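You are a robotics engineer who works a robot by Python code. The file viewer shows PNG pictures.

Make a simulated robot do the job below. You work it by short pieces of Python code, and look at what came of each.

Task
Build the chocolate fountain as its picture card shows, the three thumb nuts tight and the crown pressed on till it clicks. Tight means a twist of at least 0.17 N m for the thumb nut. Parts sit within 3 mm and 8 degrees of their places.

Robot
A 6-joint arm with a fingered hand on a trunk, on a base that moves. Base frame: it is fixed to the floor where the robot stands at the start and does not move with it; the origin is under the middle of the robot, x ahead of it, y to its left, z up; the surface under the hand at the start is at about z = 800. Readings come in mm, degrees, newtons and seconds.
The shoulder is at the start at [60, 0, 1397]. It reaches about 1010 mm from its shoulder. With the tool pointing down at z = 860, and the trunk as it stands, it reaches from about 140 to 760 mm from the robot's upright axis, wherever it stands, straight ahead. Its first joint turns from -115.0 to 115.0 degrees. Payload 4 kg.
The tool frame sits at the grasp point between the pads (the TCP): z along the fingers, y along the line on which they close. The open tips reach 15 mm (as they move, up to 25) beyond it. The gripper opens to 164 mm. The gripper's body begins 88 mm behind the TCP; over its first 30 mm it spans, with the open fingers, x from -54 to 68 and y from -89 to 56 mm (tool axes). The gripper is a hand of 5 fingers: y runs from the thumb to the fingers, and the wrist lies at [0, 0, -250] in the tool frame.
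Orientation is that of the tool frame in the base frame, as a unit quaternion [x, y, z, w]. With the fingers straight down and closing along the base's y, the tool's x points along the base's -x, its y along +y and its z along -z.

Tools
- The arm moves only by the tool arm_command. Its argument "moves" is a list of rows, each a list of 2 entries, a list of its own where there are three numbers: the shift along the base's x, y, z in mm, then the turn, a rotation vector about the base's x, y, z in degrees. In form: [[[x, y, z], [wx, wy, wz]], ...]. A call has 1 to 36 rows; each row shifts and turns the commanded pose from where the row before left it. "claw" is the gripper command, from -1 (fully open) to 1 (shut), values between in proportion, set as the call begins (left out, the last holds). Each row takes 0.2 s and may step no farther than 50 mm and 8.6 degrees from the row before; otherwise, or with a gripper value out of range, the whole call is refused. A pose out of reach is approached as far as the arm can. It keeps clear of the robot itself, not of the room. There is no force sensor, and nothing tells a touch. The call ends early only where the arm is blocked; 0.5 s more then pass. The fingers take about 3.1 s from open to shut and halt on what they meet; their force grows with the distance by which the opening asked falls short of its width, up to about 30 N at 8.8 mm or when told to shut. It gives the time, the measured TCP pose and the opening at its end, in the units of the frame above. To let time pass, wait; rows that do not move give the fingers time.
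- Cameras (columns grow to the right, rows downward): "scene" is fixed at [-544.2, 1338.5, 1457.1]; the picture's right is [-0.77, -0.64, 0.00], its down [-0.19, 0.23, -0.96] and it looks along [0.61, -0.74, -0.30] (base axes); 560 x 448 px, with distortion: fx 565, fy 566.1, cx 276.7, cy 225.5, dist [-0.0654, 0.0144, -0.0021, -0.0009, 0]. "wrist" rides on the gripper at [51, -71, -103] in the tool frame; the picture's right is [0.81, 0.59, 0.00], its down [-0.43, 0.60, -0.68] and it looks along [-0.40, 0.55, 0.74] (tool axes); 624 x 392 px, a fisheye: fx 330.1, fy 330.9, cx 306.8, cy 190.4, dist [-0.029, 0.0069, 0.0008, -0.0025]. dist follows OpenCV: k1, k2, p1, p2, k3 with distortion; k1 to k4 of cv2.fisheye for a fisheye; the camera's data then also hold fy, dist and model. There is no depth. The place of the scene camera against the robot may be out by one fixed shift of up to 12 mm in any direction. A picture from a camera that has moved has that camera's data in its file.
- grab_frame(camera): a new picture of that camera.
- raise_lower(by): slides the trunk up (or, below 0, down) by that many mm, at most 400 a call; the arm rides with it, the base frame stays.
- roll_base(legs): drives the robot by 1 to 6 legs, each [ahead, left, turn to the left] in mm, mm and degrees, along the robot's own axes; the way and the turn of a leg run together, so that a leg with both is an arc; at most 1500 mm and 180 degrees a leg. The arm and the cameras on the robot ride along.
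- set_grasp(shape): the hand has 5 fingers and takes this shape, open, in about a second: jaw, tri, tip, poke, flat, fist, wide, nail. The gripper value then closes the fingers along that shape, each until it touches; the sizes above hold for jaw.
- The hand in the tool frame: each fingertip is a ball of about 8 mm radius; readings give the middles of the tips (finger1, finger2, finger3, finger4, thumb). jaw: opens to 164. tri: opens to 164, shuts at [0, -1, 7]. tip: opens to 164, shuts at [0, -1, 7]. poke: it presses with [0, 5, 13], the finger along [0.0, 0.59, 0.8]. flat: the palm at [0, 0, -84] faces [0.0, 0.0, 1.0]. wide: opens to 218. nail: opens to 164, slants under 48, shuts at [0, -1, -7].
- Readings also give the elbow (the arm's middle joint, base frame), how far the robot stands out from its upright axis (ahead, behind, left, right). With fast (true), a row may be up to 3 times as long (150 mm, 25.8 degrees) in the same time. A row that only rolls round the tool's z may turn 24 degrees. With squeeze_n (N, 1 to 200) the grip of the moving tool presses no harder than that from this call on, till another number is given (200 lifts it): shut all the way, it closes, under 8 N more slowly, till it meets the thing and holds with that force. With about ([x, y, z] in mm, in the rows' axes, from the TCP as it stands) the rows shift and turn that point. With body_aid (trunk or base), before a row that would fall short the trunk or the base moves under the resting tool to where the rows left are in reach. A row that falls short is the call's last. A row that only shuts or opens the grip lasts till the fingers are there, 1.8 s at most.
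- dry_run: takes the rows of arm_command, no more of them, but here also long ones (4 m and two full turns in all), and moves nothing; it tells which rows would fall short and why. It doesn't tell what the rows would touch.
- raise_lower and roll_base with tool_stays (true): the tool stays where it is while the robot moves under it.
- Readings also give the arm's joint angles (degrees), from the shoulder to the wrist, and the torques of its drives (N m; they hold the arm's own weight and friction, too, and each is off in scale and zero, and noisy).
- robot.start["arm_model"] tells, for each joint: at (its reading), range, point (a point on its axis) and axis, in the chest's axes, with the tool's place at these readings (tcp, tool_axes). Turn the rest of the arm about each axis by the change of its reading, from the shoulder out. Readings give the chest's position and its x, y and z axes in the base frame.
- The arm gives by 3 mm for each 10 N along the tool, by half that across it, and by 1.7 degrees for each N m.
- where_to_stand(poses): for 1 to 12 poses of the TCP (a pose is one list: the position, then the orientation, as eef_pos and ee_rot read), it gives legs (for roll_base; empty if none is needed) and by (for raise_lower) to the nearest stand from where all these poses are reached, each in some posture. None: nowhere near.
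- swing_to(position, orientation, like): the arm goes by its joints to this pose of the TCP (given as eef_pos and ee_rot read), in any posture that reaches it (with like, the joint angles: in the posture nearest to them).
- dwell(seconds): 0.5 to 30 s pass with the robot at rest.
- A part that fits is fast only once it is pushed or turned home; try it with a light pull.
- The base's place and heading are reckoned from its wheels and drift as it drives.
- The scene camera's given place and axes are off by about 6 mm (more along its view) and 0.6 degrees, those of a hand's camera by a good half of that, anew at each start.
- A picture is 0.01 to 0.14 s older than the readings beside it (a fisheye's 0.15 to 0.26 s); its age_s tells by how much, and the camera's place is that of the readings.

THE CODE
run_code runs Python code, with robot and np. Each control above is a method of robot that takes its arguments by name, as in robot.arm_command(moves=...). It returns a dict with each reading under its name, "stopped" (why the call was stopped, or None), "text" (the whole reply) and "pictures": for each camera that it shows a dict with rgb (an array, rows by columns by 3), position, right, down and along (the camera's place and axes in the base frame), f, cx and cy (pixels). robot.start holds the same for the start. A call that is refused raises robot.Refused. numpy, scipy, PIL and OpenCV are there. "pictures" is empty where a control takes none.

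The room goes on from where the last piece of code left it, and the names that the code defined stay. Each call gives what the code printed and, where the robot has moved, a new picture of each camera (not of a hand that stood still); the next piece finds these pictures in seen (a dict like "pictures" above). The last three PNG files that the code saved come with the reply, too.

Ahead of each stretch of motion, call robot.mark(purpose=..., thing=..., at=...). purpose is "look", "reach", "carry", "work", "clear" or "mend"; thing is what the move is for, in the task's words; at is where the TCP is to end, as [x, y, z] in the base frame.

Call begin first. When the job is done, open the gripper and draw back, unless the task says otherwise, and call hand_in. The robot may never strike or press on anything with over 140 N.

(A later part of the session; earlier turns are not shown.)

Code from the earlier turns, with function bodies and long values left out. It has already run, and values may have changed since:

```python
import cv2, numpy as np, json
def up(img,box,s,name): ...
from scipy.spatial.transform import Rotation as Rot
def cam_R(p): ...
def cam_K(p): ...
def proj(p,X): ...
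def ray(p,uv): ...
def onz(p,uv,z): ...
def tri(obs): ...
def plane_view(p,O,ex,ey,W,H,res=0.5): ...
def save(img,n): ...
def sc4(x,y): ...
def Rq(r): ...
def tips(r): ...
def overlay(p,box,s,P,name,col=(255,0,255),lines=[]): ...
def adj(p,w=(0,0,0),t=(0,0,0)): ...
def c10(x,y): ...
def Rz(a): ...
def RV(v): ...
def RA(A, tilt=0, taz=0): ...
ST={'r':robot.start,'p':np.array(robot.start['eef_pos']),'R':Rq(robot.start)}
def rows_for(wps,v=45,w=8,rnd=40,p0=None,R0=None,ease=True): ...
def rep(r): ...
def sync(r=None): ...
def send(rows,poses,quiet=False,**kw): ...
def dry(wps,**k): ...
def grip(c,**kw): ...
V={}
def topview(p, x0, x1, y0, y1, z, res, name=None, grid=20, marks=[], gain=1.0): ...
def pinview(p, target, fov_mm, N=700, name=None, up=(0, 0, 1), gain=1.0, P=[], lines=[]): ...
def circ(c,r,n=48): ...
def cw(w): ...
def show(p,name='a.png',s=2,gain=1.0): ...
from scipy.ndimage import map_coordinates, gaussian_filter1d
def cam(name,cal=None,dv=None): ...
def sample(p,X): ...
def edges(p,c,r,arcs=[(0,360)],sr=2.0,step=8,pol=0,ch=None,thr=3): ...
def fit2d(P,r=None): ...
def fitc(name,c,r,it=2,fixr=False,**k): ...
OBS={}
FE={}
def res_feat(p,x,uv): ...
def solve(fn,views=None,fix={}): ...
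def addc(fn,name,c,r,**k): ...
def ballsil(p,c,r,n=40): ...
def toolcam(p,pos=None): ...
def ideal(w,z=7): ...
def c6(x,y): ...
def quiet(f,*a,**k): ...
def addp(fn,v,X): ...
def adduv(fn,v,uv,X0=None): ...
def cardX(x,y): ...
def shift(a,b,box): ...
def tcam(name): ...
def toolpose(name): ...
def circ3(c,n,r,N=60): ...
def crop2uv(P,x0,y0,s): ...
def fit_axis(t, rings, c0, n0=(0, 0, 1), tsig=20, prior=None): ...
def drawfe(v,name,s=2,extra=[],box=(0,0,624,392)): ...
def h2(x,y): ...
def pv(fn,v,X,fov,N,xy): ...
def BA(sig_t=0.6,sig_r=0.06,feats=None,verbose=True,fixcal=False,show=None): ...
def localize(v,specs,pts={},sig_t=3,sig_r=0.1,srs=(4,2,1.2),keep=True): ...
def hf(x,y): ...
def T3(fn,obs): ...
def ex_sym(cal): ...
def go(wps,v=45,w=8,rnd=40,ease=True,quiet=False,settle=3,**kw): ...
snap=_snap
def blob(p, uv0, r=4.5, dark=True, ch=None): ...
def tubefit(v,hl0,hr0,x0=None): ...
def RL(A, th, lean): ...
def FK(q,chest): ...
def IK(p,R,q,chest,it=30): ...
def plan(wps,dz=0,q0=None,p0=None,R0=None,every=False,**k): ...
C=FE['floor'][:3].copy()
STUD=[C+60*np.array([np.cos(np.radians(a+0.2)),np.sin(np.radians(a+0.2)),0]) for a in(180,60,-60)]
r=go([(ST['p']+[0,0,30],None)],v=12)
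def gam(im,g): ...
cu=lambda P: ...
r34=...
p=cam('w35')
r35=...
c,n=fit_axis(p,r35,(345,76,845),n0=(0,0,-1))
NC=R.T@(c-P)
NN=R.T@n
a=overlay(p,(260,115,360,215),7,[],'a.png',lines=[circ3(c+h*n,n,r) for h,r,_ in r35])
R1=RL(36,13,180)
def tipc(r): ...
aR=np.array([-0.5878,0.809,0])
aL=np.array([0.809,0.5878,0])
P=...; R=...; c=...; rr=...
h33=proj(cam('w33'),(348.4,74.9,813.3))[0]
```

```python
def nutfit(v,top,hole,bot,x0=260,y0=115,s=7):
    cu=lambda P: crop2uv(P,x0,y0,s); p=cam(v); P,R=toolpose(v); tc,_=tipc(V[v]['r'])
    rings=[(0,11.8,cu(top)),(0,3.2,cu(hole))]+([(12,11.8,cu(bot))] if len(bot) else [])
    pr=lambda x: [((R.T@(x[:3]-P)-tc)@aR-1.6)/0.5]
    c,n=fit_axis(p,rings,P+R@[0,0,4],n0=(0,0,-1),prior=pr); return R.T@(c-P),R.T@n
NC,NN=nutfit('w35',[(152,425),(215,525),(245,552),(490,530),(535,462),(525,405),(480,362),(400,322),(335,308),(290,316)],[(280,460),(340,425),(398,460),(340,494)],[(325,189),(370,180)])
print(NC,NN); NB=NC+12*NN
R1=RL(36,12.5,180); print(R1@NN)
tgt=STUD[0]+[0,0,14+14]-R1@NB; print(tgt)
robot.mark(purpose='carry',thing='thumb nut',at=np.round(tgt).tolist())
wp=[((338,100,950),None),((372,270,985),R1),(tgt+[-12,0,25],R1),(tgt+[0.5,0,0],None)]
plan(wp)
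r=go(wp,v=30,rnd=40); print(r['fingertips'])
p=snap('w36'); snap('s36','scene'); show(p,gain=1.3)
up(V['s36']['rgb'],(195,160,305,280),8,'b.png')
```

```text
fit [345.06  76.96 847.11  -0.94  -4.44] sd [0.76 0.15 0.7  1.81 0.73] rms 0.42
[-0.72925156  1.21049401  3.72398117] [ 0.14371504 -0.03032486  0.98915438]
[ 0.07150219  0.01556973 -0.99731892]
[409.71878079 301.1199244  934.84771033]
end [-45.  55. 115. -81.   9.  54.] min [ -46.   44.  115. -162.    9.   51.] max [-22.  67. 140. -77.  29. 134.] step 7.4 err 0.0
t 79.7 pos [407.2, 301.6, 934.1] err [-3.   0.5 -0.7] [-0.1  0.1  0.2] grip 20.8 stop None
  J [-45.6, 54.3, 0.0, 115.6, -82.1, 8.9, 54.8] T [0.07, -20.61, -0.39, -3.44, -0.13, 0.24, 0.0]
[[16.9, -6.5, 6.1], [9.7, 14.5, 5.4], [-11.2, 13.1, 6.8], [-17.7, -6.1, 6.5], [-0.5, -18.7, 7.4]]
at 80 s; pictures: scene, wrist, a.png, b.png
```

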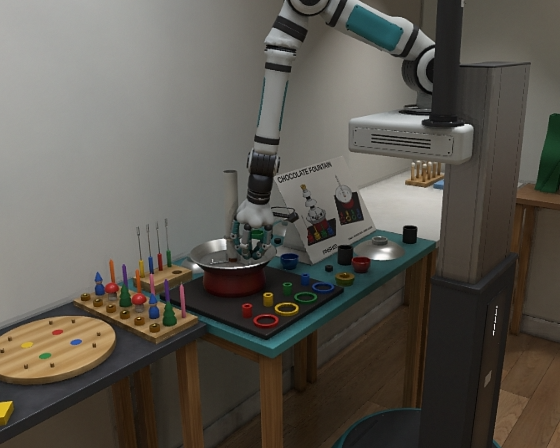

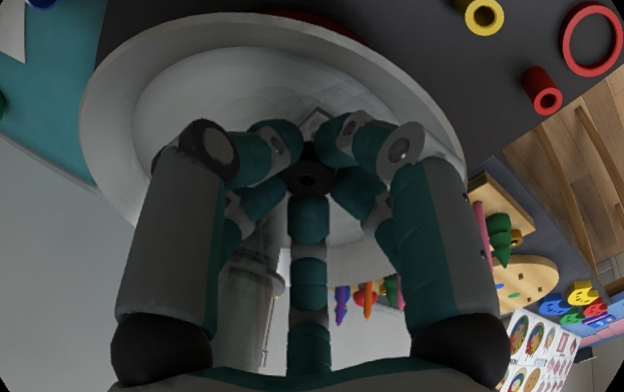

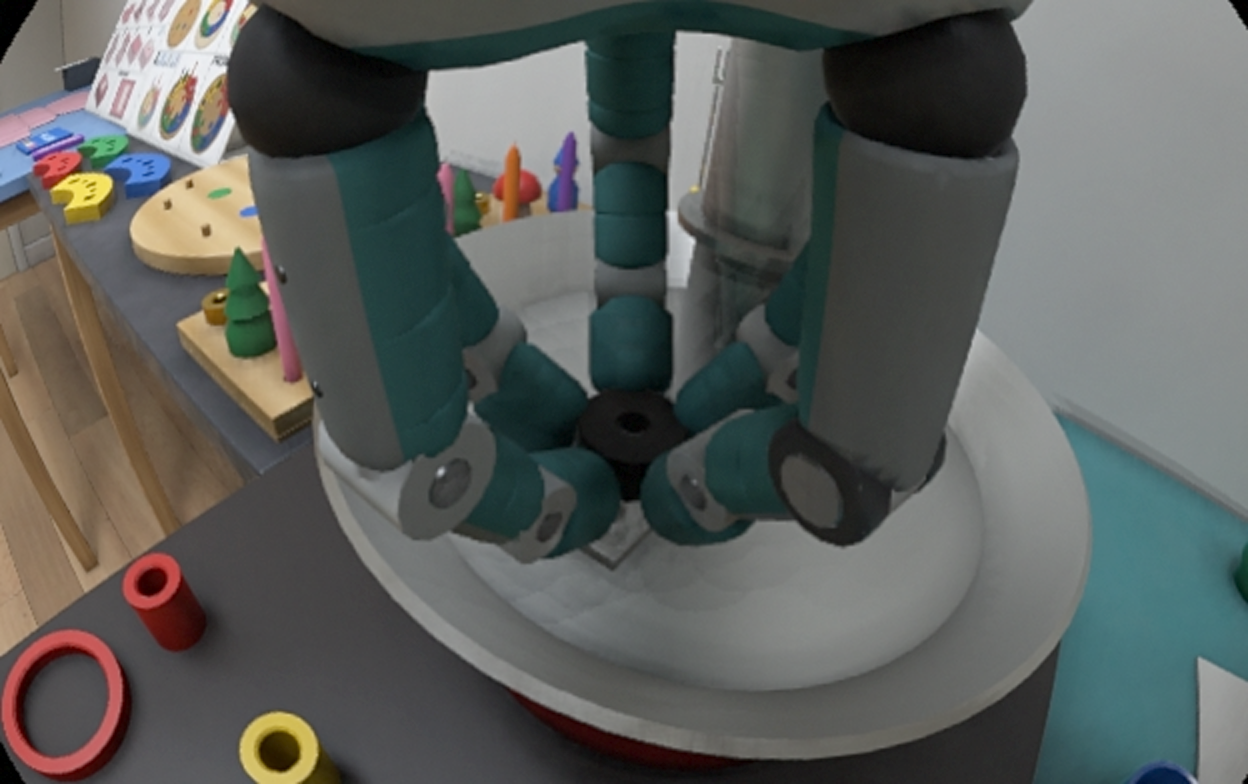

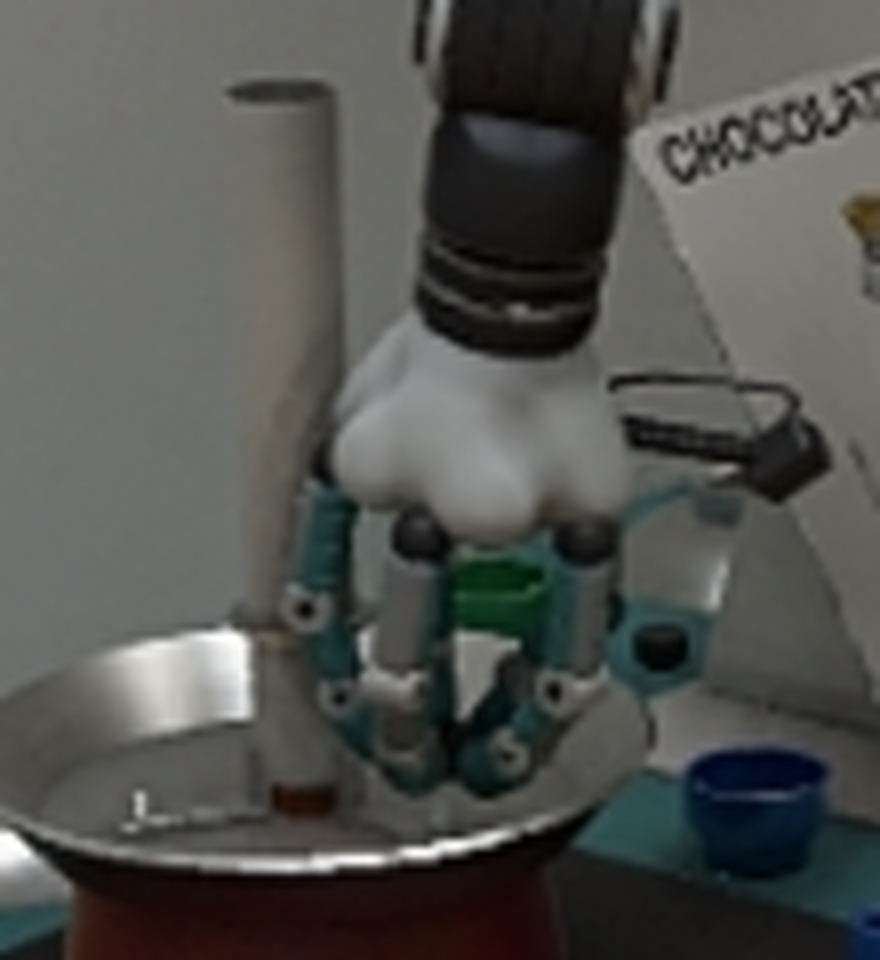

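```python
NB1={'floor':dict(arcs=[(-160,-65)]),'rim':dict(arcs=[(-230,-60)],pol=0),'ringR':dict(ch=(1,0,0),pol=-1,step=10)}
P,R=localize('w36',NB1,sig_t=1,sig_r=0.15,srs=(2,1.2,1))
p=cam('w36')
a=overlay(p,(260,95,360,215),7,[],'a.png',lines=[circ(STUD[0]+[0,0,h],3) for h in(3,14)]); save(gam(a,1.8),'a.png')
drawfe('w36','b.png',2);
```

```text
w36 dv [ 0.04 -0.07 -0.55  0.65 -1.28  0.15] {'floor': (25, 25, 0.18), 'rim': (52, 54, 0.14), 'ringR': (32, 32, 0.19)} tcp [408.9 299.4 934.2] cmd [410.2 301.1 934.8]
at 80 s; pictures: a.png, b.png
```

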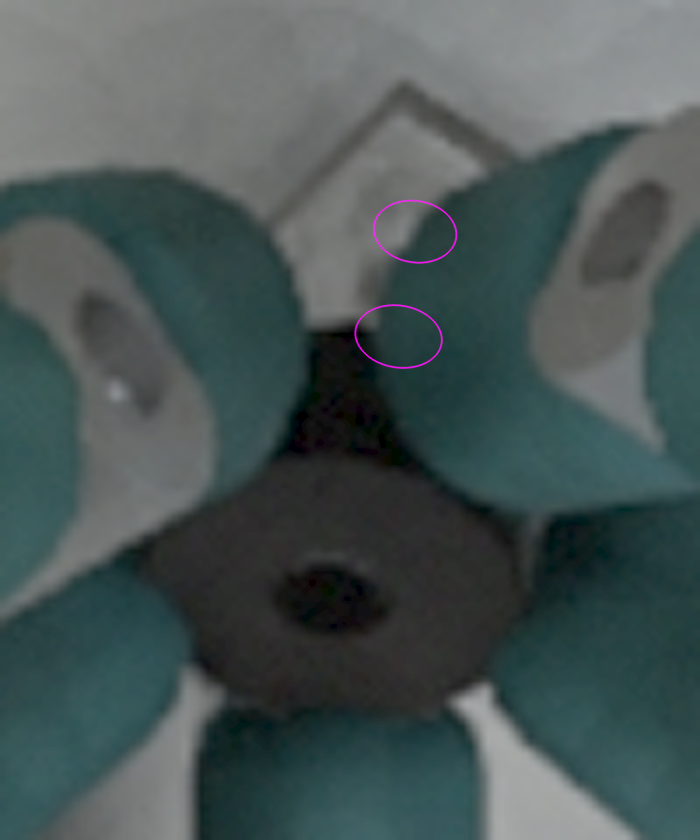

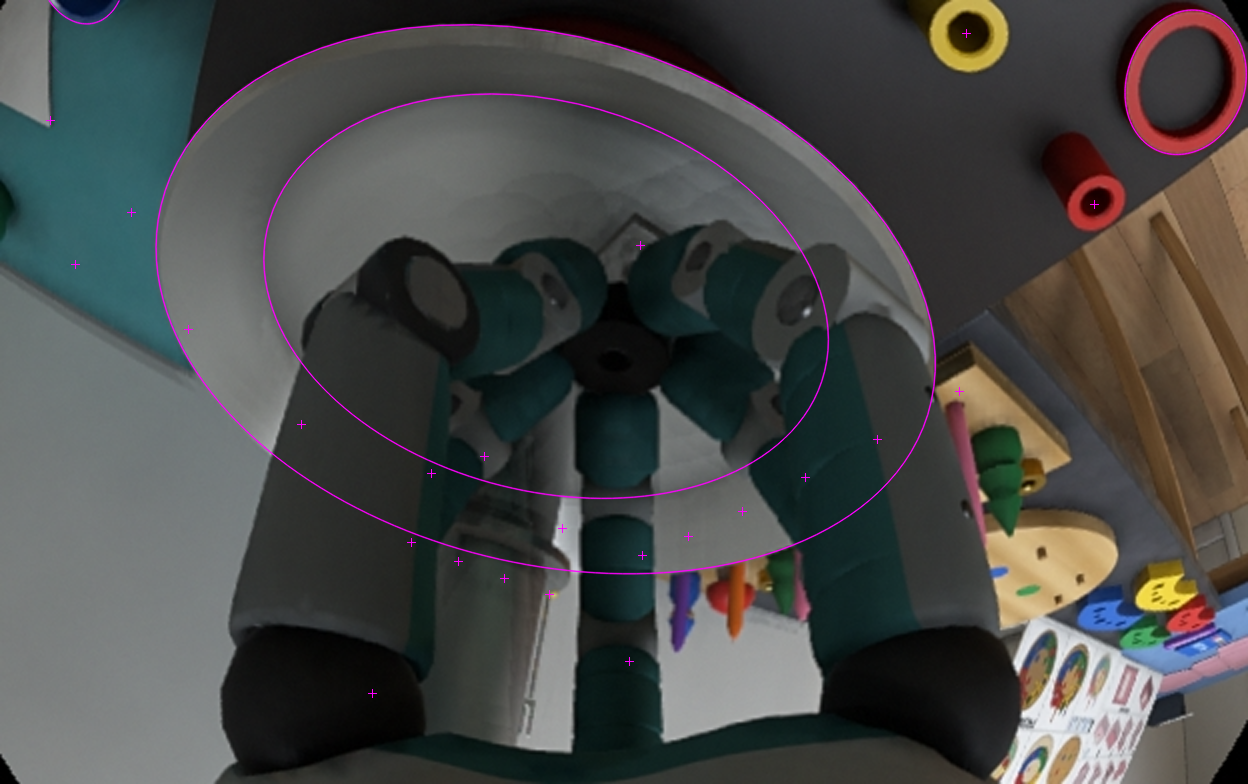

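```python
STUD[0]=C+[-60.1,-0.5,0]
NC,NN=nutfit('w36',[(142,570),(200,660),(235,700),(480,675),(525,600),(520,560),(470,505),(400,465),(335,455),(290,460)],[(275,600),(332,563),(392,600),(332,635)],[(320,330),(365,325)],y0=95)
NB=NC+12*NN; b=P+R@NB; print(NC,NN,'bottom',b,'off',STUD[0]+[0,0,14]-b)
d=STUD[0]+[0,0,16.5]-b
r=go([(ST['p']+d,None)],v=5)
p=snap('w37')
P,R=localize('w37',NB1,sig_t=1,sig_r=0.3,srs=(2,1.2,1)); b=P+R@NB; print('bottom',b,'off',STUD[0]+[0,0,14]-b,r['fingertips'])
p=cam('w37')
a=overlay(p,(260,95,360,215),7,[],'a.png',lines=[circ(STUD[0]+[0,0,h],3) for h in(3,14)]+[circ3(P+R@NC,R@NN,11.8),circ3(P+R@NB,R@NN,3.2)]); save(gam(a,1.8),'a.png')
```

```text
fit [411.51 300.08 930.73  -1.08  -5.69] sd [0.63 0.36 0.63 1.74 0.95] rms 0.38
[-1.50520054  1.19928144  3.9144362 ] [ 0.106703   -0.05292222  0.99288152] bottom [412.70116615 299.85555911 918.78746688] off [ -0.37639188   2.08653828 -13.31221566]
t 81.2 pos [408.3, 301.9, 925.9] err [-1.5 -1.3  1.9] [-0.1  0.1  0.2] grip 21.3 stop None
  J [-45.7, 55.9, 0.0, 114.6, -85.8, 8.8, 58.6] T [-0.02, -20.84, 0.04, -2.65, -0.11, 0.35, 0.06]
w37 dv [ 0.03 -0.    0.06  0.11 -2.68 -0.14] {'floor': (28, 29, 0.17), 'rim': (47, 47, 0.1), 'ringR': (28, 28, 0.17)} tcp [408.6 300.2 924.2] cmd [409.8 303.2 924. ]
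bottom [412.3677986  300.64702585 908.79868365] off [-0.04302433  1.29507153 -3.32343243] [[16.9, -6.5, 6.1], [9.7, 14.5, 5.4], [-10.6, 14.5, 6.0], [-17.7, -6.1, 6.5], [0.1, -16.9, 5.4]]
at 81 s; pictures: scene, wrist, a.png
```

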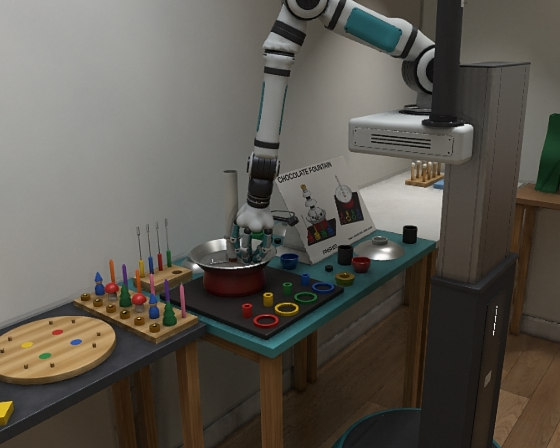

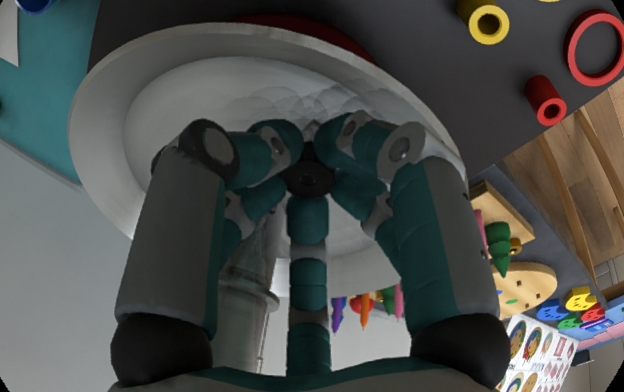

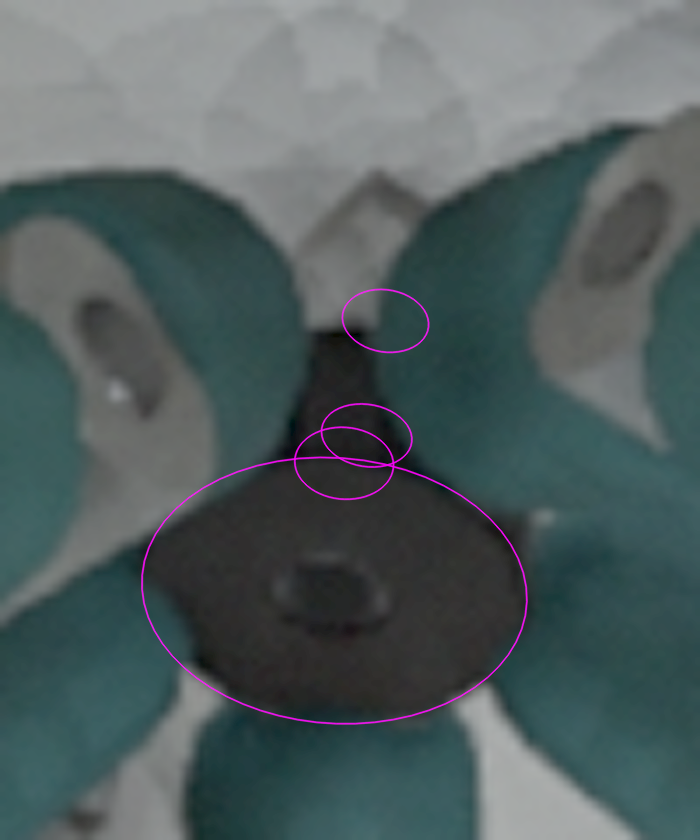

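```python
def nutstate(v,k,spec,NCk=None):
    P,R=localize(v,spec,sig_t=1.2,sig_r=0.3,srs=(2,1.2,1),keep=False); b=P+R@NB
    print('bottom',np.round(b,1),'off to stud tip',np.round(STUD[k]+[0,0,14]-b,1),'n',np.round(R@NN,2),V[v]['r']['fingertips'])
    a=overlay(cam(v),(260,105,360,215),6,[],'a.png',lines=[circ3(P+R@NC,R@NN,11.8),circ3(P+R@NC,R@NN,3.2)]); save(gam(a,1.8),'a.png'); return P,R,b
r=go([(ST['p']+[0,1.2,-1.5],None),(ST['p']+[0,1.2,-7.5],None)],v=2.5,rnd=0)
snap('w38'); P,R,b=nutstate('w38',0,NB1)
```

```text
t 82.9 pos [407.7, 303.4, 918.5] err [-2.1 -1.   2. ] [-0.1  0.1  0.2] grip 21.3 stop None
  J [-45.8, 57.0, 0.0, 113.8, -86.9, 8.9, 59.9] T [-0.97, -20.22, -0.82, -3.46, -0.08, -0.56, 0.03]
w38 dv [ 0.01 -0.02  0.01  1.29 -1.3  -0.67] {'floor': (27, 29, 0.2), 'rim': (47, 49, 0.14), 'ringR': (25, 25, 0.18)} tcp [408.7 301.  918.4] cmd [409.8 304.4 916.5]
bottom [412.4 301.4 903. ] off to stud tip [-0.1  0.5  2.5] n [ 0.1  -0.02 -0.99] [[16.1, -5.9, 4.6], [9.7, 14.5, 5.4], [-11.0, 14.5, 6.9], [-17.9, -6.5, 7.4], [0.1, -16.9, 5.4]]
at 83 s; pictures: scene, wrist, a.png
```

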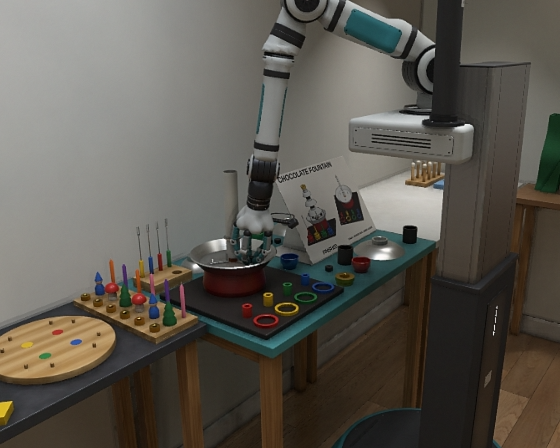

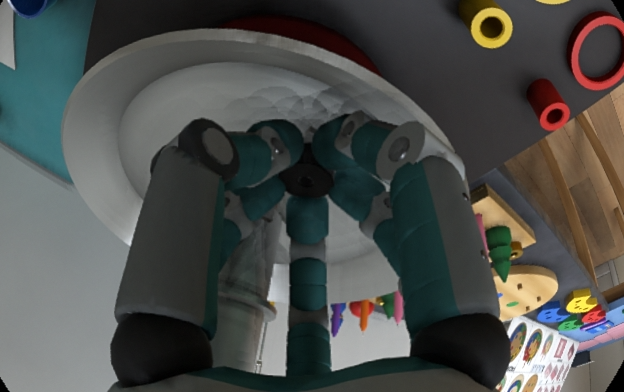

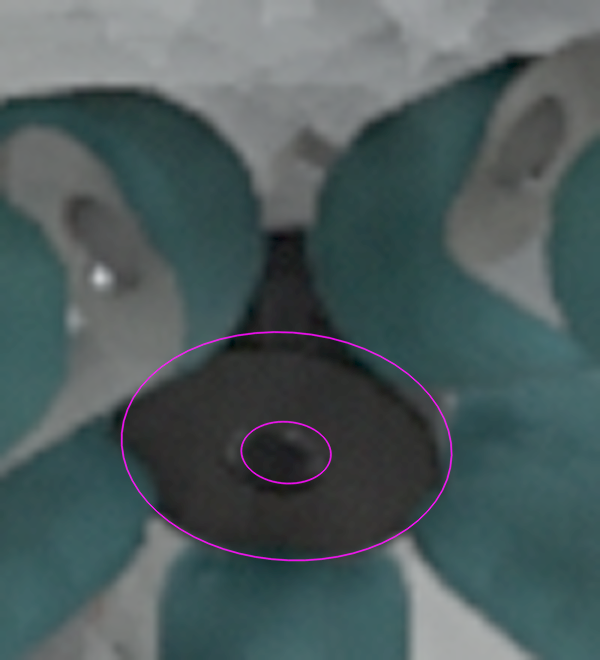

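```python
NC2,NN2=nutfit('w38',[(118,420),(160,505),(195,545),(400,540),(438,470),(430,425),(385,380),(340,355),(280,347),(235,350)],[(228,455),(275,425),(322,460),(278,490)],[(270,232),(305,229)],y0=105,s=6)
print('top',P+R@NC2,'bottom',P+R@(NC2+12*NN2),R@NN2)
def twist(deg,centre,dz=0,step=3,**kw):
    n=int(np.ceil(abs(deg)/step)); p0,R0=ST['p'].copy(),ST['R'].copy(); c=np.array([centre[0],centre[1],0])
    return [(c+Rz(deg*i/n)@(p0-c)+[0,0,dz*i/n],Rz(deg*i/n)@R0) for i in range(1,n+1)]
plan(twist(-10,STUD[0]))
robot.mark(purpose='work',thing='thumb nut',at=np.round(ST['p']).tolist())
r=go(twist(-10,STUD[0]+[1,3,0],dz=-0.7),w=3.5,rnd=0,ease=False,squeeze_n=15)
snap('w39'); NC,NN=NC2,NN2; NB=NC+12*NN; P,R,b=nutstate('w39',0,NB1)
```

```text
fit [ 4.1241e+02  3.0178e+02  9.1504e+02  4.6000e-01 -3.1500e+00] sd [0.64 0.37 0.64 1.32 0.78] rms 0.39
top [412.41168944 301.77564816 915.04468796] bottom [413.07074747 301.87172578 903.06318507] [ 0.0549215   0.00800647 -0.99845857]
end [-46.  58. 112. -72.  11.  55.] min [-46.  58. 112. -83.   9.  55.] max [-46.  58. 113. -72.  11.  58.] step 3.0 err 0.0
t 84.2 pos [408.5, 303.2, 918.2] err [-1.3 -1.8  2.4] [-0.2  0.1 -0.3] grip 21.8 stop None
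  J [-46.6, 57.4, 0.0, 112.4, -71.8, 10.9, 55.7] T [-0.13, -19.04, -0.48, -3.31, -0.09, -0.06, 0.0]
w39 dv [-0.08  0.01 -0.04  0.24 -1.29  0.07] {'floor': (28, 28, 0.1), 'rim': (55, 56, 0.14), 'ringR': (13, 13, 0.08)} tcp [408.6 301.7 917.7] cmd [409.8 305.  915.8]
bottom [413.1 301.7 902.4] off to stud tip [-0.8  0.2  3.1] n [ 0.05 -0.   -1.  ] [[16.1, -5.9, 4.6], [8.8, 13.1, 5.3], [-10.9, 13.9, 6.9], [-16.7, -6.1, 6.2], [0.1, -16.9, 5.4]]
at 84 s; pictures: scene, wrist, a.png
```

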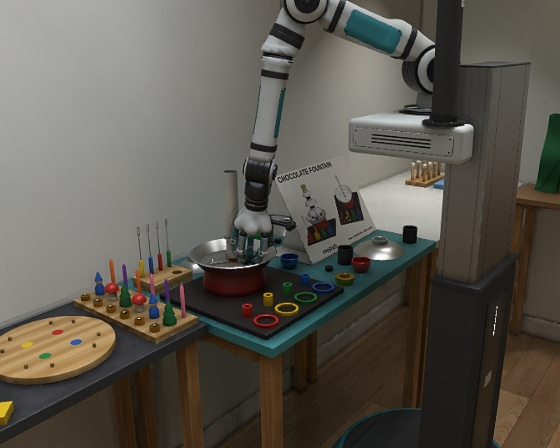

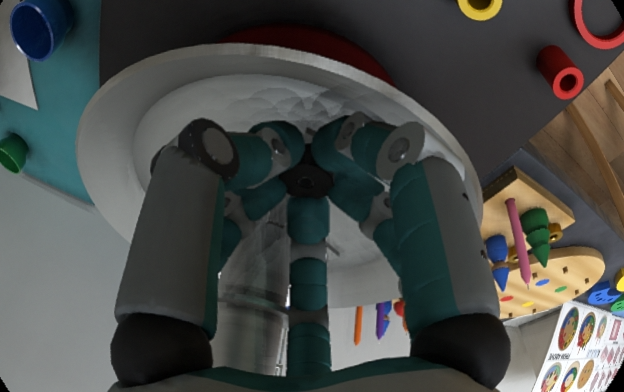

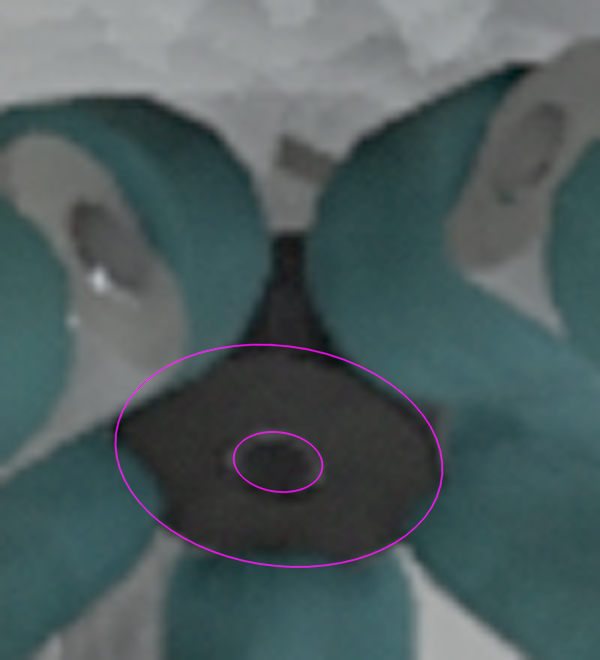

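```python
r=go([(ST['p']+[0,0,4.5],None)],v=3,settle=2)
snap('w40'); P,R,b=nutstate('w40',0,NB1)
```

```text
t 85.4 pos [408.8, 302.3, 919.4] err [-1.  -2.7 -0.9] [-0.2  0.5 -0.3] grip 21.4 stop None
  J [-46.5, 57.1, 0.0, 112.6, -70.8, 10.9, 54.6] T [-0.65, -24.57, -0.16, -4.86, -0.15, 0.14, 0.05]
w40 dv [-0.09  0.02  0.03  0.4  -1.12 -0.31] {'floor': (28, 28, 0.19), 'rim': (55, 56, 0.11), 'ringR': (14, 14, 0.14)} tcp [408.8 301.5 919. ] cmd [409.8 305.  920.3]
bottom [413.3 301.6 903.7] off to stud tip [-1.   0.3  1.8] n [ 0.05 -0.   -1.  ] [[16.2, -6.6, 5.8], [10.1, 13.6, 6.2], [-10.9, 14.2, 6.8], [-16.7, -6.1, 6.2], [0.1, -16.9, 5.4]]
at 85 s; pictures: scene, wrist, a.png
```

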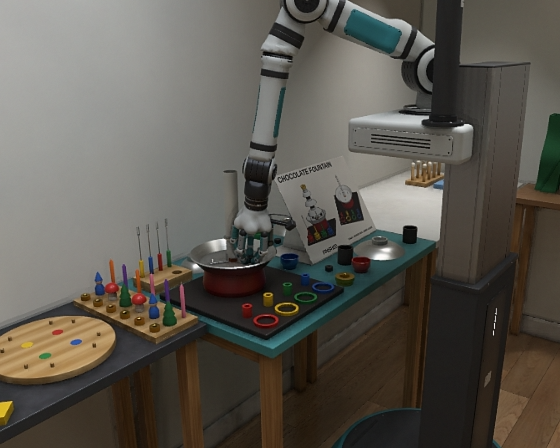

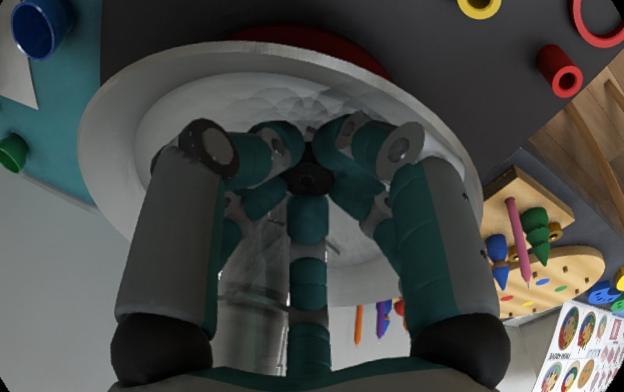

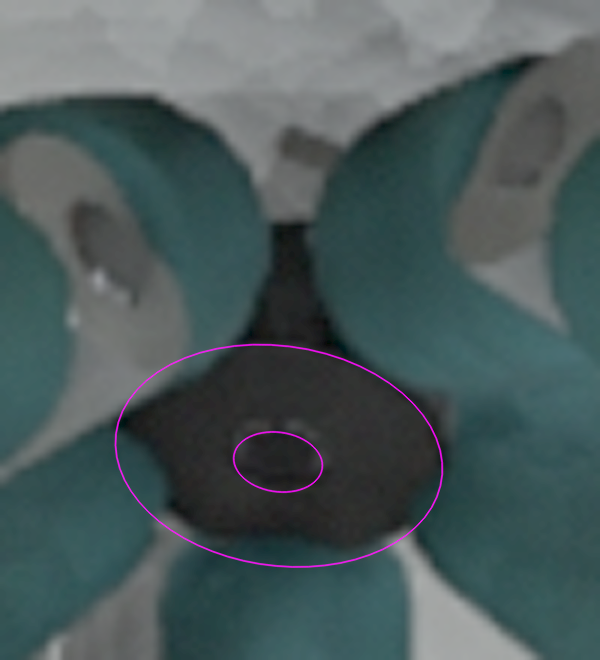

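```python
robot.mark(purpose='work',thing='thumb nut',at=[410,302,940])
r=go([(ST['p']+[0,0,-2],None)],settle=0,quiet=True)
r=grip(cw(36))
p0=ST['p'].copy()
r=go([(p0+[-2,-1,24],RL(33,15,177))],v=14,settle=3)
snap('w41'); P,R=localize('w41',NB1,sig_t=1.2,sig_r=0.3,srs=(2,1.2,1),keep=False)
a=overlay(cam('w41'),(260,85,360,195),7,[],'a.png',lines=[circ(STUD[0]+[0,0,23.2],11.8),circ(STUD[0]+[0,0,11.2],11.8),circ(STUD[0]+[0,0,23.2],3.2)]); save(gam(a,1.8),'a.png')
def ball(tau,w): return np.array([(w/2+8)*np.cos(np.radians(tau)),(w/2+8)*np.sin(np.radians(tau)),6.5])+1.6*aR
Rd=RL(36,30,180); tg=STUD[0]+[-8,0,23.2+8+5]-Rd@ball(-18,8); print(tg)
plan([(tg,Rd)]); dry([(tg,Rd)]);
```

```text
t 87.3 pos [409.1, 303.7, 919.3] err [-0.7 -1.3  1. ] [-0.2  0.2 -0.3] grip 35.5 stop None
  J [-46.7, 57.1, 0.0, 112.5, -71.2, 11.0, 55.2] T [0.23, -21.06, -0.45, -2.84, -0.09, 0.24, 0.05]
  tips [[24.6, -8.2, 7.4], [14.5, 19.3, 5.8], [-15.3, 20.9, 6.5], [-24.9, -8.1, 6.7], [0.4, -25.9, 6.4]]
t 88.4 pos [407.4, 303.3, 942.4] err [-0.4 -0.7  0.1] [-0.4  0.1 -0.3] grip 35.3 stop None
  J [-47.3, 53.3, 0.0, 116.5, -86.7, 11.5, 64.1] T [-0.4, -20.64, -0.97, -3.26, -0.06, 0.28, 0.11]
w41 dv [-0.05  0.07 -0.11 -0.13 -1.36 -0.32] {'floor': (26, 27, 0.1), 'rim': (46, 48, 0.11), 'ringR': (19, 19, 0.12)} tcp [408.3 302.  942. ] cmd [407.8 304.  942.3]
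[410.34606013 301.00167413 938.65719573]
end [ -53.   57.  121. -123.   28.  103.] min [ -53.   54.  117. -123.   13.   74.] max [-48.  57. 121. -97.  28. 103.] step 7.6 err 0.0
every row is in reach
fingertips at the last pose, as now bent (base frame): [[390.0, 300.0, 920.0], [405.0, 324.0, 930.0], [430.0, 315.0, 944.0], [431.0, 285.0, 944.0], [405.0, 275.0, 929.0]]
at 88 s; pictures: scene, wrist, a.png
```

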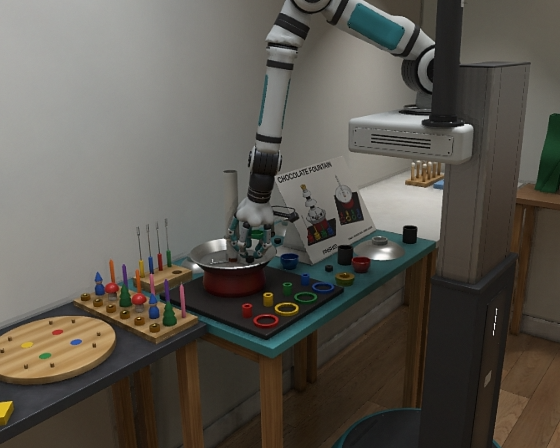

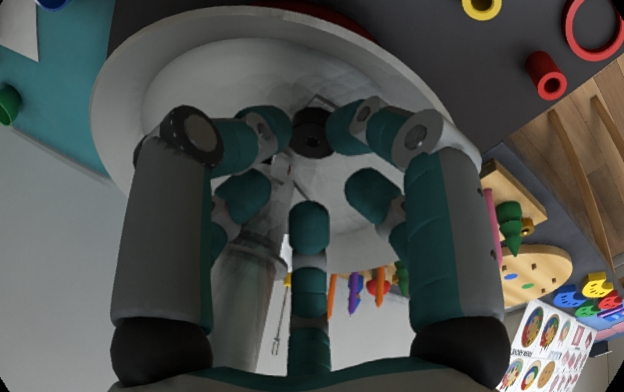

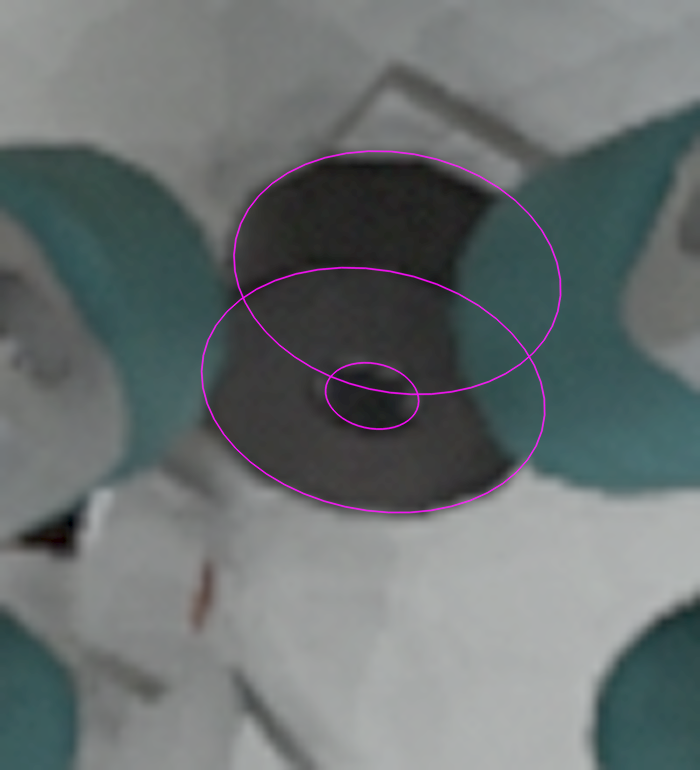

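```python
r=go([(tg+[0.5,1.5,0],Rd)],w=5,claw=cw(8)); print(r['fingertips'])
snap('w42'); snap('s42','scene')
NB2={'floor':dict(arcs=[(-150,-65)]),'rim':dict(arcs=[(-220,-60)],pol=0),'ringR':dict(ch=(1,0,0),pol=-1,step=10)}
P,R=localize('w42',NB2,sig_t=1.2,sig_r=0.3,srs=(3,1.5,1),keep=False)
def balls(P,R,r): return P+(np.array(r['fingertips'])+1.6*aR)@R.T
print(np.round(balls(P,R,r)-STUD[0],1))
a=overlay(cam('w42'),(260,105,360,215),7,[],'a.png',lines=[circ(STUD[0]+[0,0,23.4],11.8),circ(STUD[0]+[0,0,11.4],11.8)]); save(gam(a,1.8),'a.png')
up(V['s42']['rgb'],(205,180,315,280),8,'b.png')
```

```text
t 90.1 pos [409.9, 301.5, 940.3] err [-0.9 -1.   1.6] [ 0.   0.1 -0.2] grip 9.3 stop None
  J [-53.2, 56.4, 0.0, 120.8, -122.7, 28.3, 103.7] T [-0.01, -20.32, -0.67, -2.61, -0.09, 0.73, -0.08]
[[11.8, -4.3, 5.7], [7.7, 9.9, 6.0], [-8.2, 11.1, 6.8], [-12.1, -4.1, 6.1], [0.1, -12.4, 7.1]]
w42 dv [-0.    0.14 -0.26  0.87 -1.08 -1.14] {'floor': (23, 24, 0.2), 'rim': (43, 44, 0.1)} tcp [410.1 300.4 939.2] cmd [410.8 302.5 938.7]
[[ -9.2  -1.   37.1]
 [ -1.7  11.2  41. ]
 [ 12.1   7.3  48. ]
 [ 10.8  -8.4  48.1]
 [ -1.1 -12.4  40.2]]
at 90 s; pictures: scene, wrist, a.png, b.png
```

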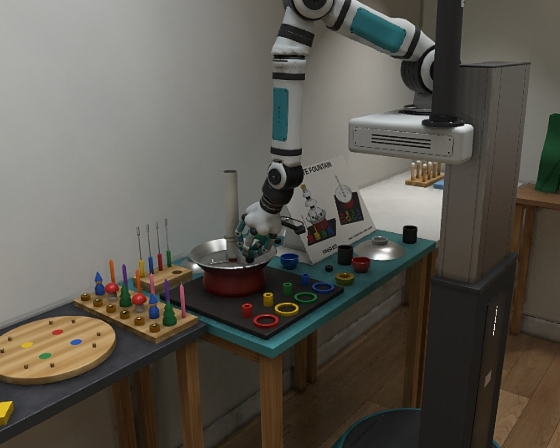

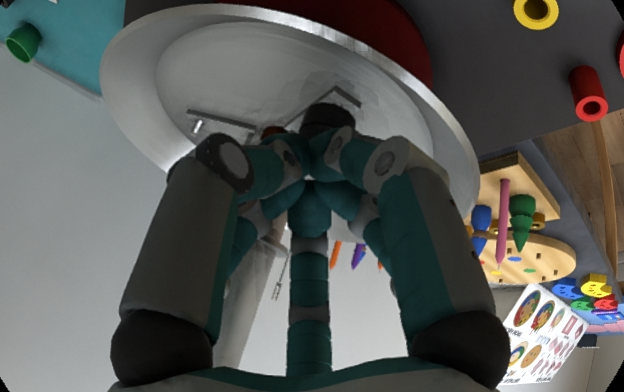

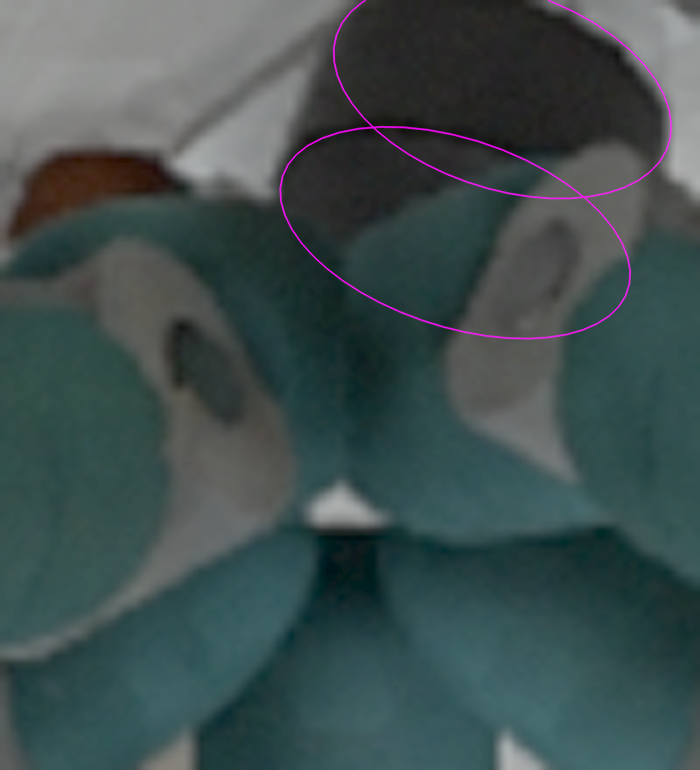

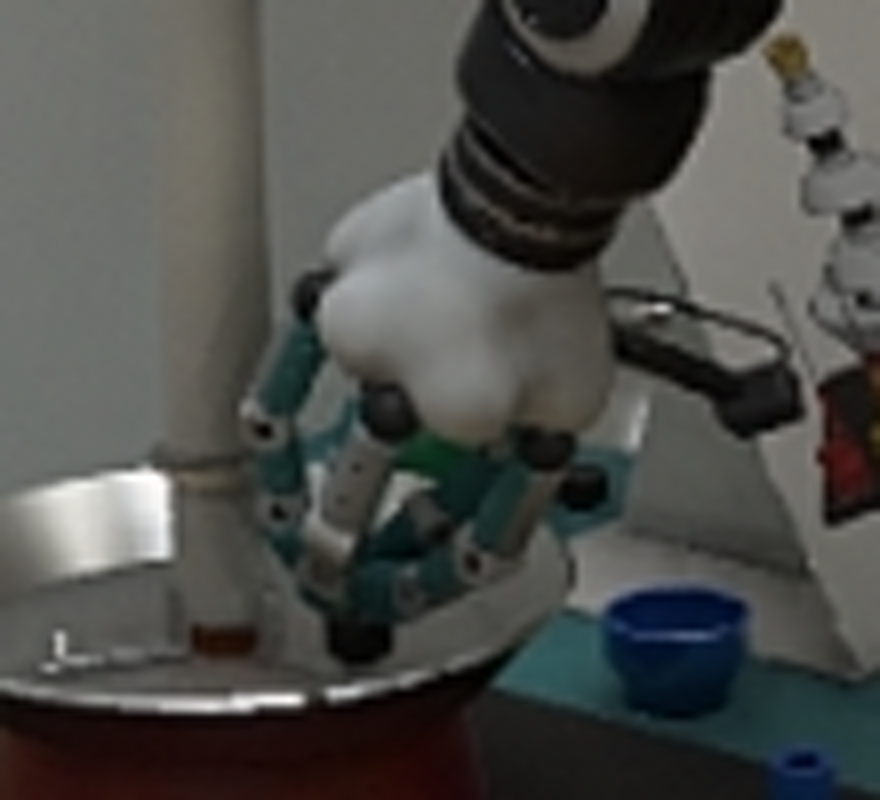

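```python
def orbit(cen,z0,z1,turns,a0,rad=8.5,n=10):
    N=int(round(turns*n)); return [(np.array([cen[0]+rad*np.cos(np.radians(a0-360*i/n)),cen[1]+rad*np.sin(np.radians(a0-360*i/n)),z0+(z1-z0)*i/N]),ST['R'].copy()) for i in range(1,N+1)]
def direct(poses,settle=3,**kw):
    rows=[]; pp,RR=ST['p'],ST['R']; poses=list(poses)+[poses[-1]]*settle
    for p,R in poses:
        rows.append([(p-pp).tolist(),np.degrees(Rot.from_matrix(R@RR.T).as_rotvec()).tolist()]); pp,RR=p,R
    return send(rows,poses,**kw)
def nuth(v,k,spec,z0,box=(270,85,370,165)):
    P,R=localize(v,spec,sig_t=1.2,sig_r=0.3,srs=(3,1.5,1),keep=False); p=cam(v)
    d=p['position']-STUD[k]; az=np.degrees(np.arctan2(d[1],d[0])); z=z0
    # near lower edge of the nut: search along height
    best=[]
    for a in np.radians(np.arange(az-50,az+51,10)):
        hs=np.arange(z0-16,z0-6,0.05); X=STUD[k]+np.c_[np.full(len(hs),11.8*np.cos(a)),np.full(len(hs),11.8*np.sin(a)),hs]
        col,_=sample(p,X); g=gaussian_filter1d(col.mean(1),8,order=1); i=np.argmin(g); best.append(hs[i])
    zb=float(np.median(best)); print('nut bottom over floor',round(zb,2),np.round(best,1),'balls',np.round(balls(P,R,V[v]['r'])[np.argsort(balls(P,R,V[v]['r'])[:,2])[:2]]-STUD[k],1).tolist())
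    a=overlay(p,box,7,[],'a.png',lines=[circ(STUD[k]+[0,0,zb+12],11.8),circ(STUD[k]+[0,0,zb],11.8)]); a=gam(a,1.8); save(a,'a.png'); return zb,a
z_,a0_=nuth('w42',0,NB2,23.4)
cen=ST['p'][:2]+[8.4,0.4]; zc=ST['p'][2]-5.4
s0=np.r_[cen+[-8.5,0],zc-2.2]
r=direct([(np.r_[s0[:2],zc+1],ST['R']),(s0,ST['R'])],settle=1)
r=direct(orbit(cen,zc-2.2,zc-3.2,1,180,n=12))
snap('w43'); z_,a1_=nuth('w43',0,NB2,22); save(np.hstack([a0_,a1_]),'a.png')
```

```text
w42 dv [ 0.    0.14 -0.26  0.87 -1.09 -1.14] {'floor': (23, 24, 0.2), 'rim': (43, 44, 0.1)} tcp [410.1 300.4 939.2] cmd [410.8 302.5 938.7]
nut bottom over floor 11.75 [11.9 11.9 11.6 11.8 11.7 11.5 11.8 11.7 11.5 11.9 11.6] balls [[-9.2, -1.0, 37.2], [-1.1, -12.4, 40.2]]
t 91.2 pos [407.1, 302.7, 933.9] err [-3.6 -0.2  2.8] [-0.   0.2 -0.4] grip 8.5 stop None
  J [-53.4, 57.4, 0.0, 120.2, -122.9, 28.5, 104.2] T [0.28, -19.18, -0.07, -1.84, -0.13, 0.37, -0.05]
t 94.7 pos [410.5, 302.2, 932.0] err [-0.2 -0.7  1.9] [ 0.2 -0.2 -0.4] grip 8.6 stop None
  J [-53.3, 57.7, 0.0, 119.9, -123.2, 28.8, 104.4] T [-2.03, -15.71, -0.83, 0.8, -0.13, -1.25, 0.0]
w43 dv [-0.01  0.23 -0.15  0.33 -1.91 -1.27] {'floor': (20, 25, 0.21), 'rim': (48, 48, 0.18)} tcp [411.5 300.8 932.3] cmd [410.7 302.9 930.1]
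nut bottom over floor 11.45 [11.5 11.9 11.8 11.4 11.3 11.  11.  11.4 11.4 11.2 11.3] balls [[-5.3, -2.2, 31.2], [0.8, -13.4, 32.2]]
at 95 s; pictures: scene, wrist, a.png
```

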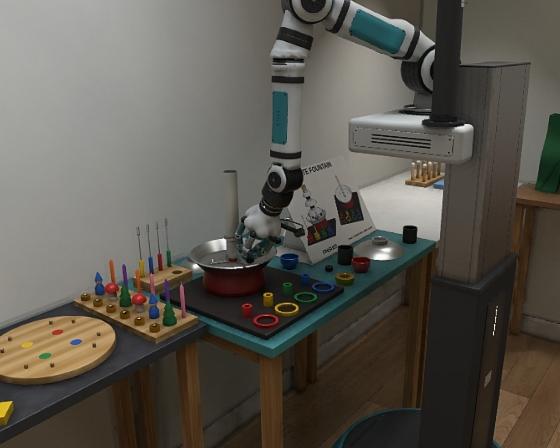

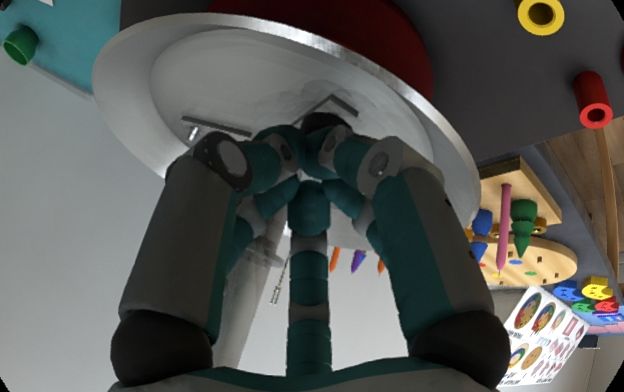

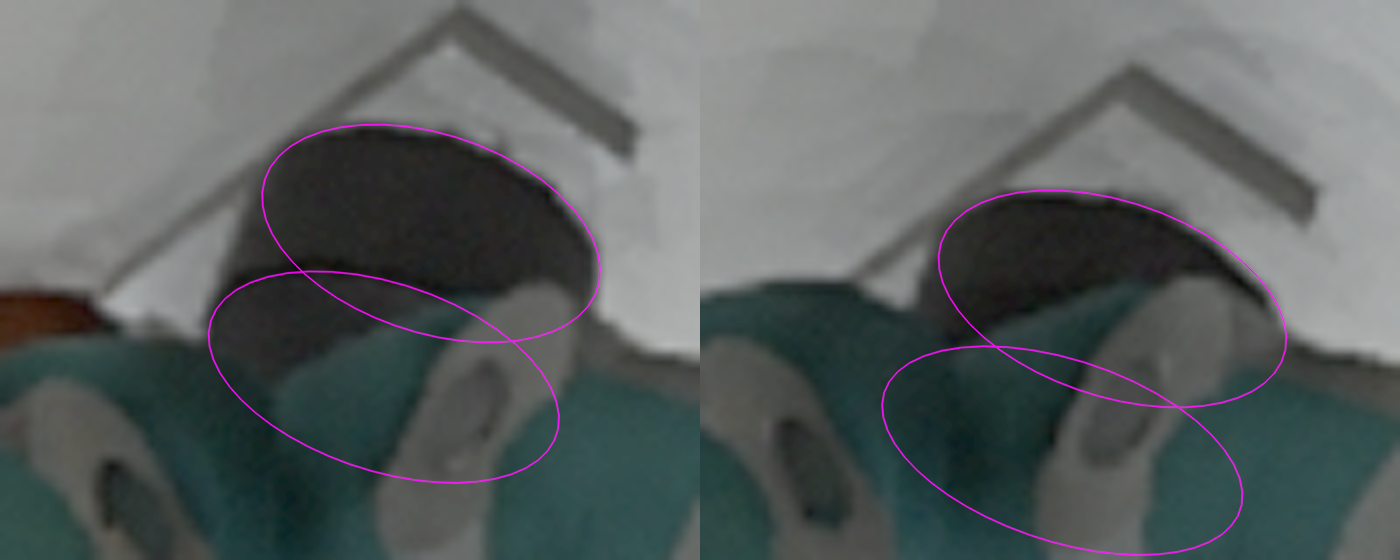

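```python
import matplotlib; matplotlib.use('Agg'); import matplotlib.pyplot as plt
def radprof(v,c,r,a0,a1,pol=1,sr=1.5):
    p=cam(v); uv=edges(p,c,r,arcs=[(a0,a1)],sr=sr,step=2,pol=pol,thr=1); Q=onz(p,uv,c[2])[:,:2]-c[:2]
    return np.unwrap(np.arctan2(Q[:,1],Q[:,0]))*180/np.pi%360,np.linalg.norm(Q,axis=1)
def phase(a,r,N=12):
    best=[]
    for ph in np.arange(0,360/N,0.5):
        t=np.radians((a-ph)%(360/N)-180/N); m=np.cos(np.pi/N)/np.cos(t)*12
        A=np.c_[np.ones(len(a)),np.cos(np.radians(a)),np.sin(np.radians(a))]; x=np.linalg.lstsq(A,r-m,rcond=None)[0]; best.append((np.std(r-m-A@x),ph))
    return min(best),max(best)[0]
fig,ax=plt.subplots(3,1,figsize=(10,7))
a,rr=radprof('w32',FE['nut2c'][:3],12,70,340); ax[0].plot(a,rr,'.'); a,rr=radprof('w32',FE['nut1c'][:3],12,-80,100); ax[0].plot(a,rr,'.')
print([(N,phase(a,rr,N)) for N in(8,10,12,16)])
for i,(v,z) in enumerate([('w42',11.75),('w43',11.45)]):
    a,rr=radprof(v,STUD[0]+[0,0,z],11.8,140,280); ax[i+1].plot(a,rr,'.'); print(v,[(N,phase(a,rr,N)) for N in(10,12)])
fig.savefig('a.png',dpi=80); print(ST['r']['fingertips'])
```

```text
Traceback (most recent call last):
  File "code73", line 2, in <module>
    import matplotlib; matplotlib.use('Agg'); import matplotlib.pyplot as plt
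    ^^^^^^^^^^^^^^^^^
ModuleNotFoundError: No module named 'matplotlib'
at 95 s; pictures: none, as the robot has not moved
```

```python
def radprof(v,c,r,a0,a1,pol=1,sr=1.5):
    p=cam(v); uv=edges(p,c,r,arcs=[(a0,a1)],sr=sr,step=2,pol=pol,thr=1); Q=onz(p,uv,c[2])[:,:2]-c[:2]
    return (np.degrees(np.arctan2(Q[:,1],Q[:,0]))-a0+5)%360+a0-5,np.linalg.norm(Q,axis=1)
def phase(a,r,N=12):
    best=[]
    for ph in np.arange(0,360/N,0.5):
        t=np.radians((a-ph)%(360/N)-180/N); m=np.cos(np.pi/N)/np.cos(t)*12
        A=np.c_[np.ones(len(a)),np.cos(np.radians(a)),np.sin(np.radians(a))]; x=np.linalg.lstsq(A,r-m,rcond=None)[0]; best.append((round(float(np.std(r-m-A@x)),3),float(ph)))
    return min(best),max(best)[0]
def plots(L,name='a.png',y0=10.5,y1=13.5):
    ims=[]
    for a,r in L:
        im=np.full((180,900,3),255,np.uint8)
        for g in np.arange(np.ceil(a.min()/30)*30,a.max(),30):
            x=int((g-a.min())*5); cv2.line(im,(x,0),(x,180),(200,200,200),1); cv2.putText(im,str(int(g)),(x,12),0,0.4,(0,0,0),1)
        for aa,rr in zip(a,r): cv2.circle(im,(int((aa-a.min())*5),int(180*(y1-rr)/(y1-y0))),2,(200,0,0),-1)
        ims.append(im)
    save(np.vstack(ims),name)
L=[radprof('w32',FE['nut1c'][:3],12,-80,100)]
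print([(N,phase(*L[0],N)) for N in(8,10,12,16)])
for i,(v,z) in enumerate([('w42',11.75),('w43',11.45)]):
    L.append(radprof(v,STUD[0]+[0,0,z],11.8,140,280)); print(v,[(N,phase(*L[-1],N)) for N in(10,12)])
plots(L); print(ST['r']['fingertips'])
```

```text
[(8, ((0.252, 41.5), 0.365)), (10, ((0.229, 7.0), 0.251)), (12, ((0.128, 12.5), 0.254)), (16, ((0.163, 0.5), 0.189))]
w42 [(10, ((0.307, 6.5), 0.353)), (12, ((0.254, 21.0), 0.37))]
w43 [(10, ((0.339, 19.5), 0.411)), (12, ((0.304, 1.5), 0.388))]
[[8.8, -5.0, 6.1], [8.4, 12.0, 6.3], [-7.6, 10.2, 7.1], [-12.1, -4.1, 6.1], [-0.2, -13.8, 8.3]]
at 95 s; pictures: a.png
```

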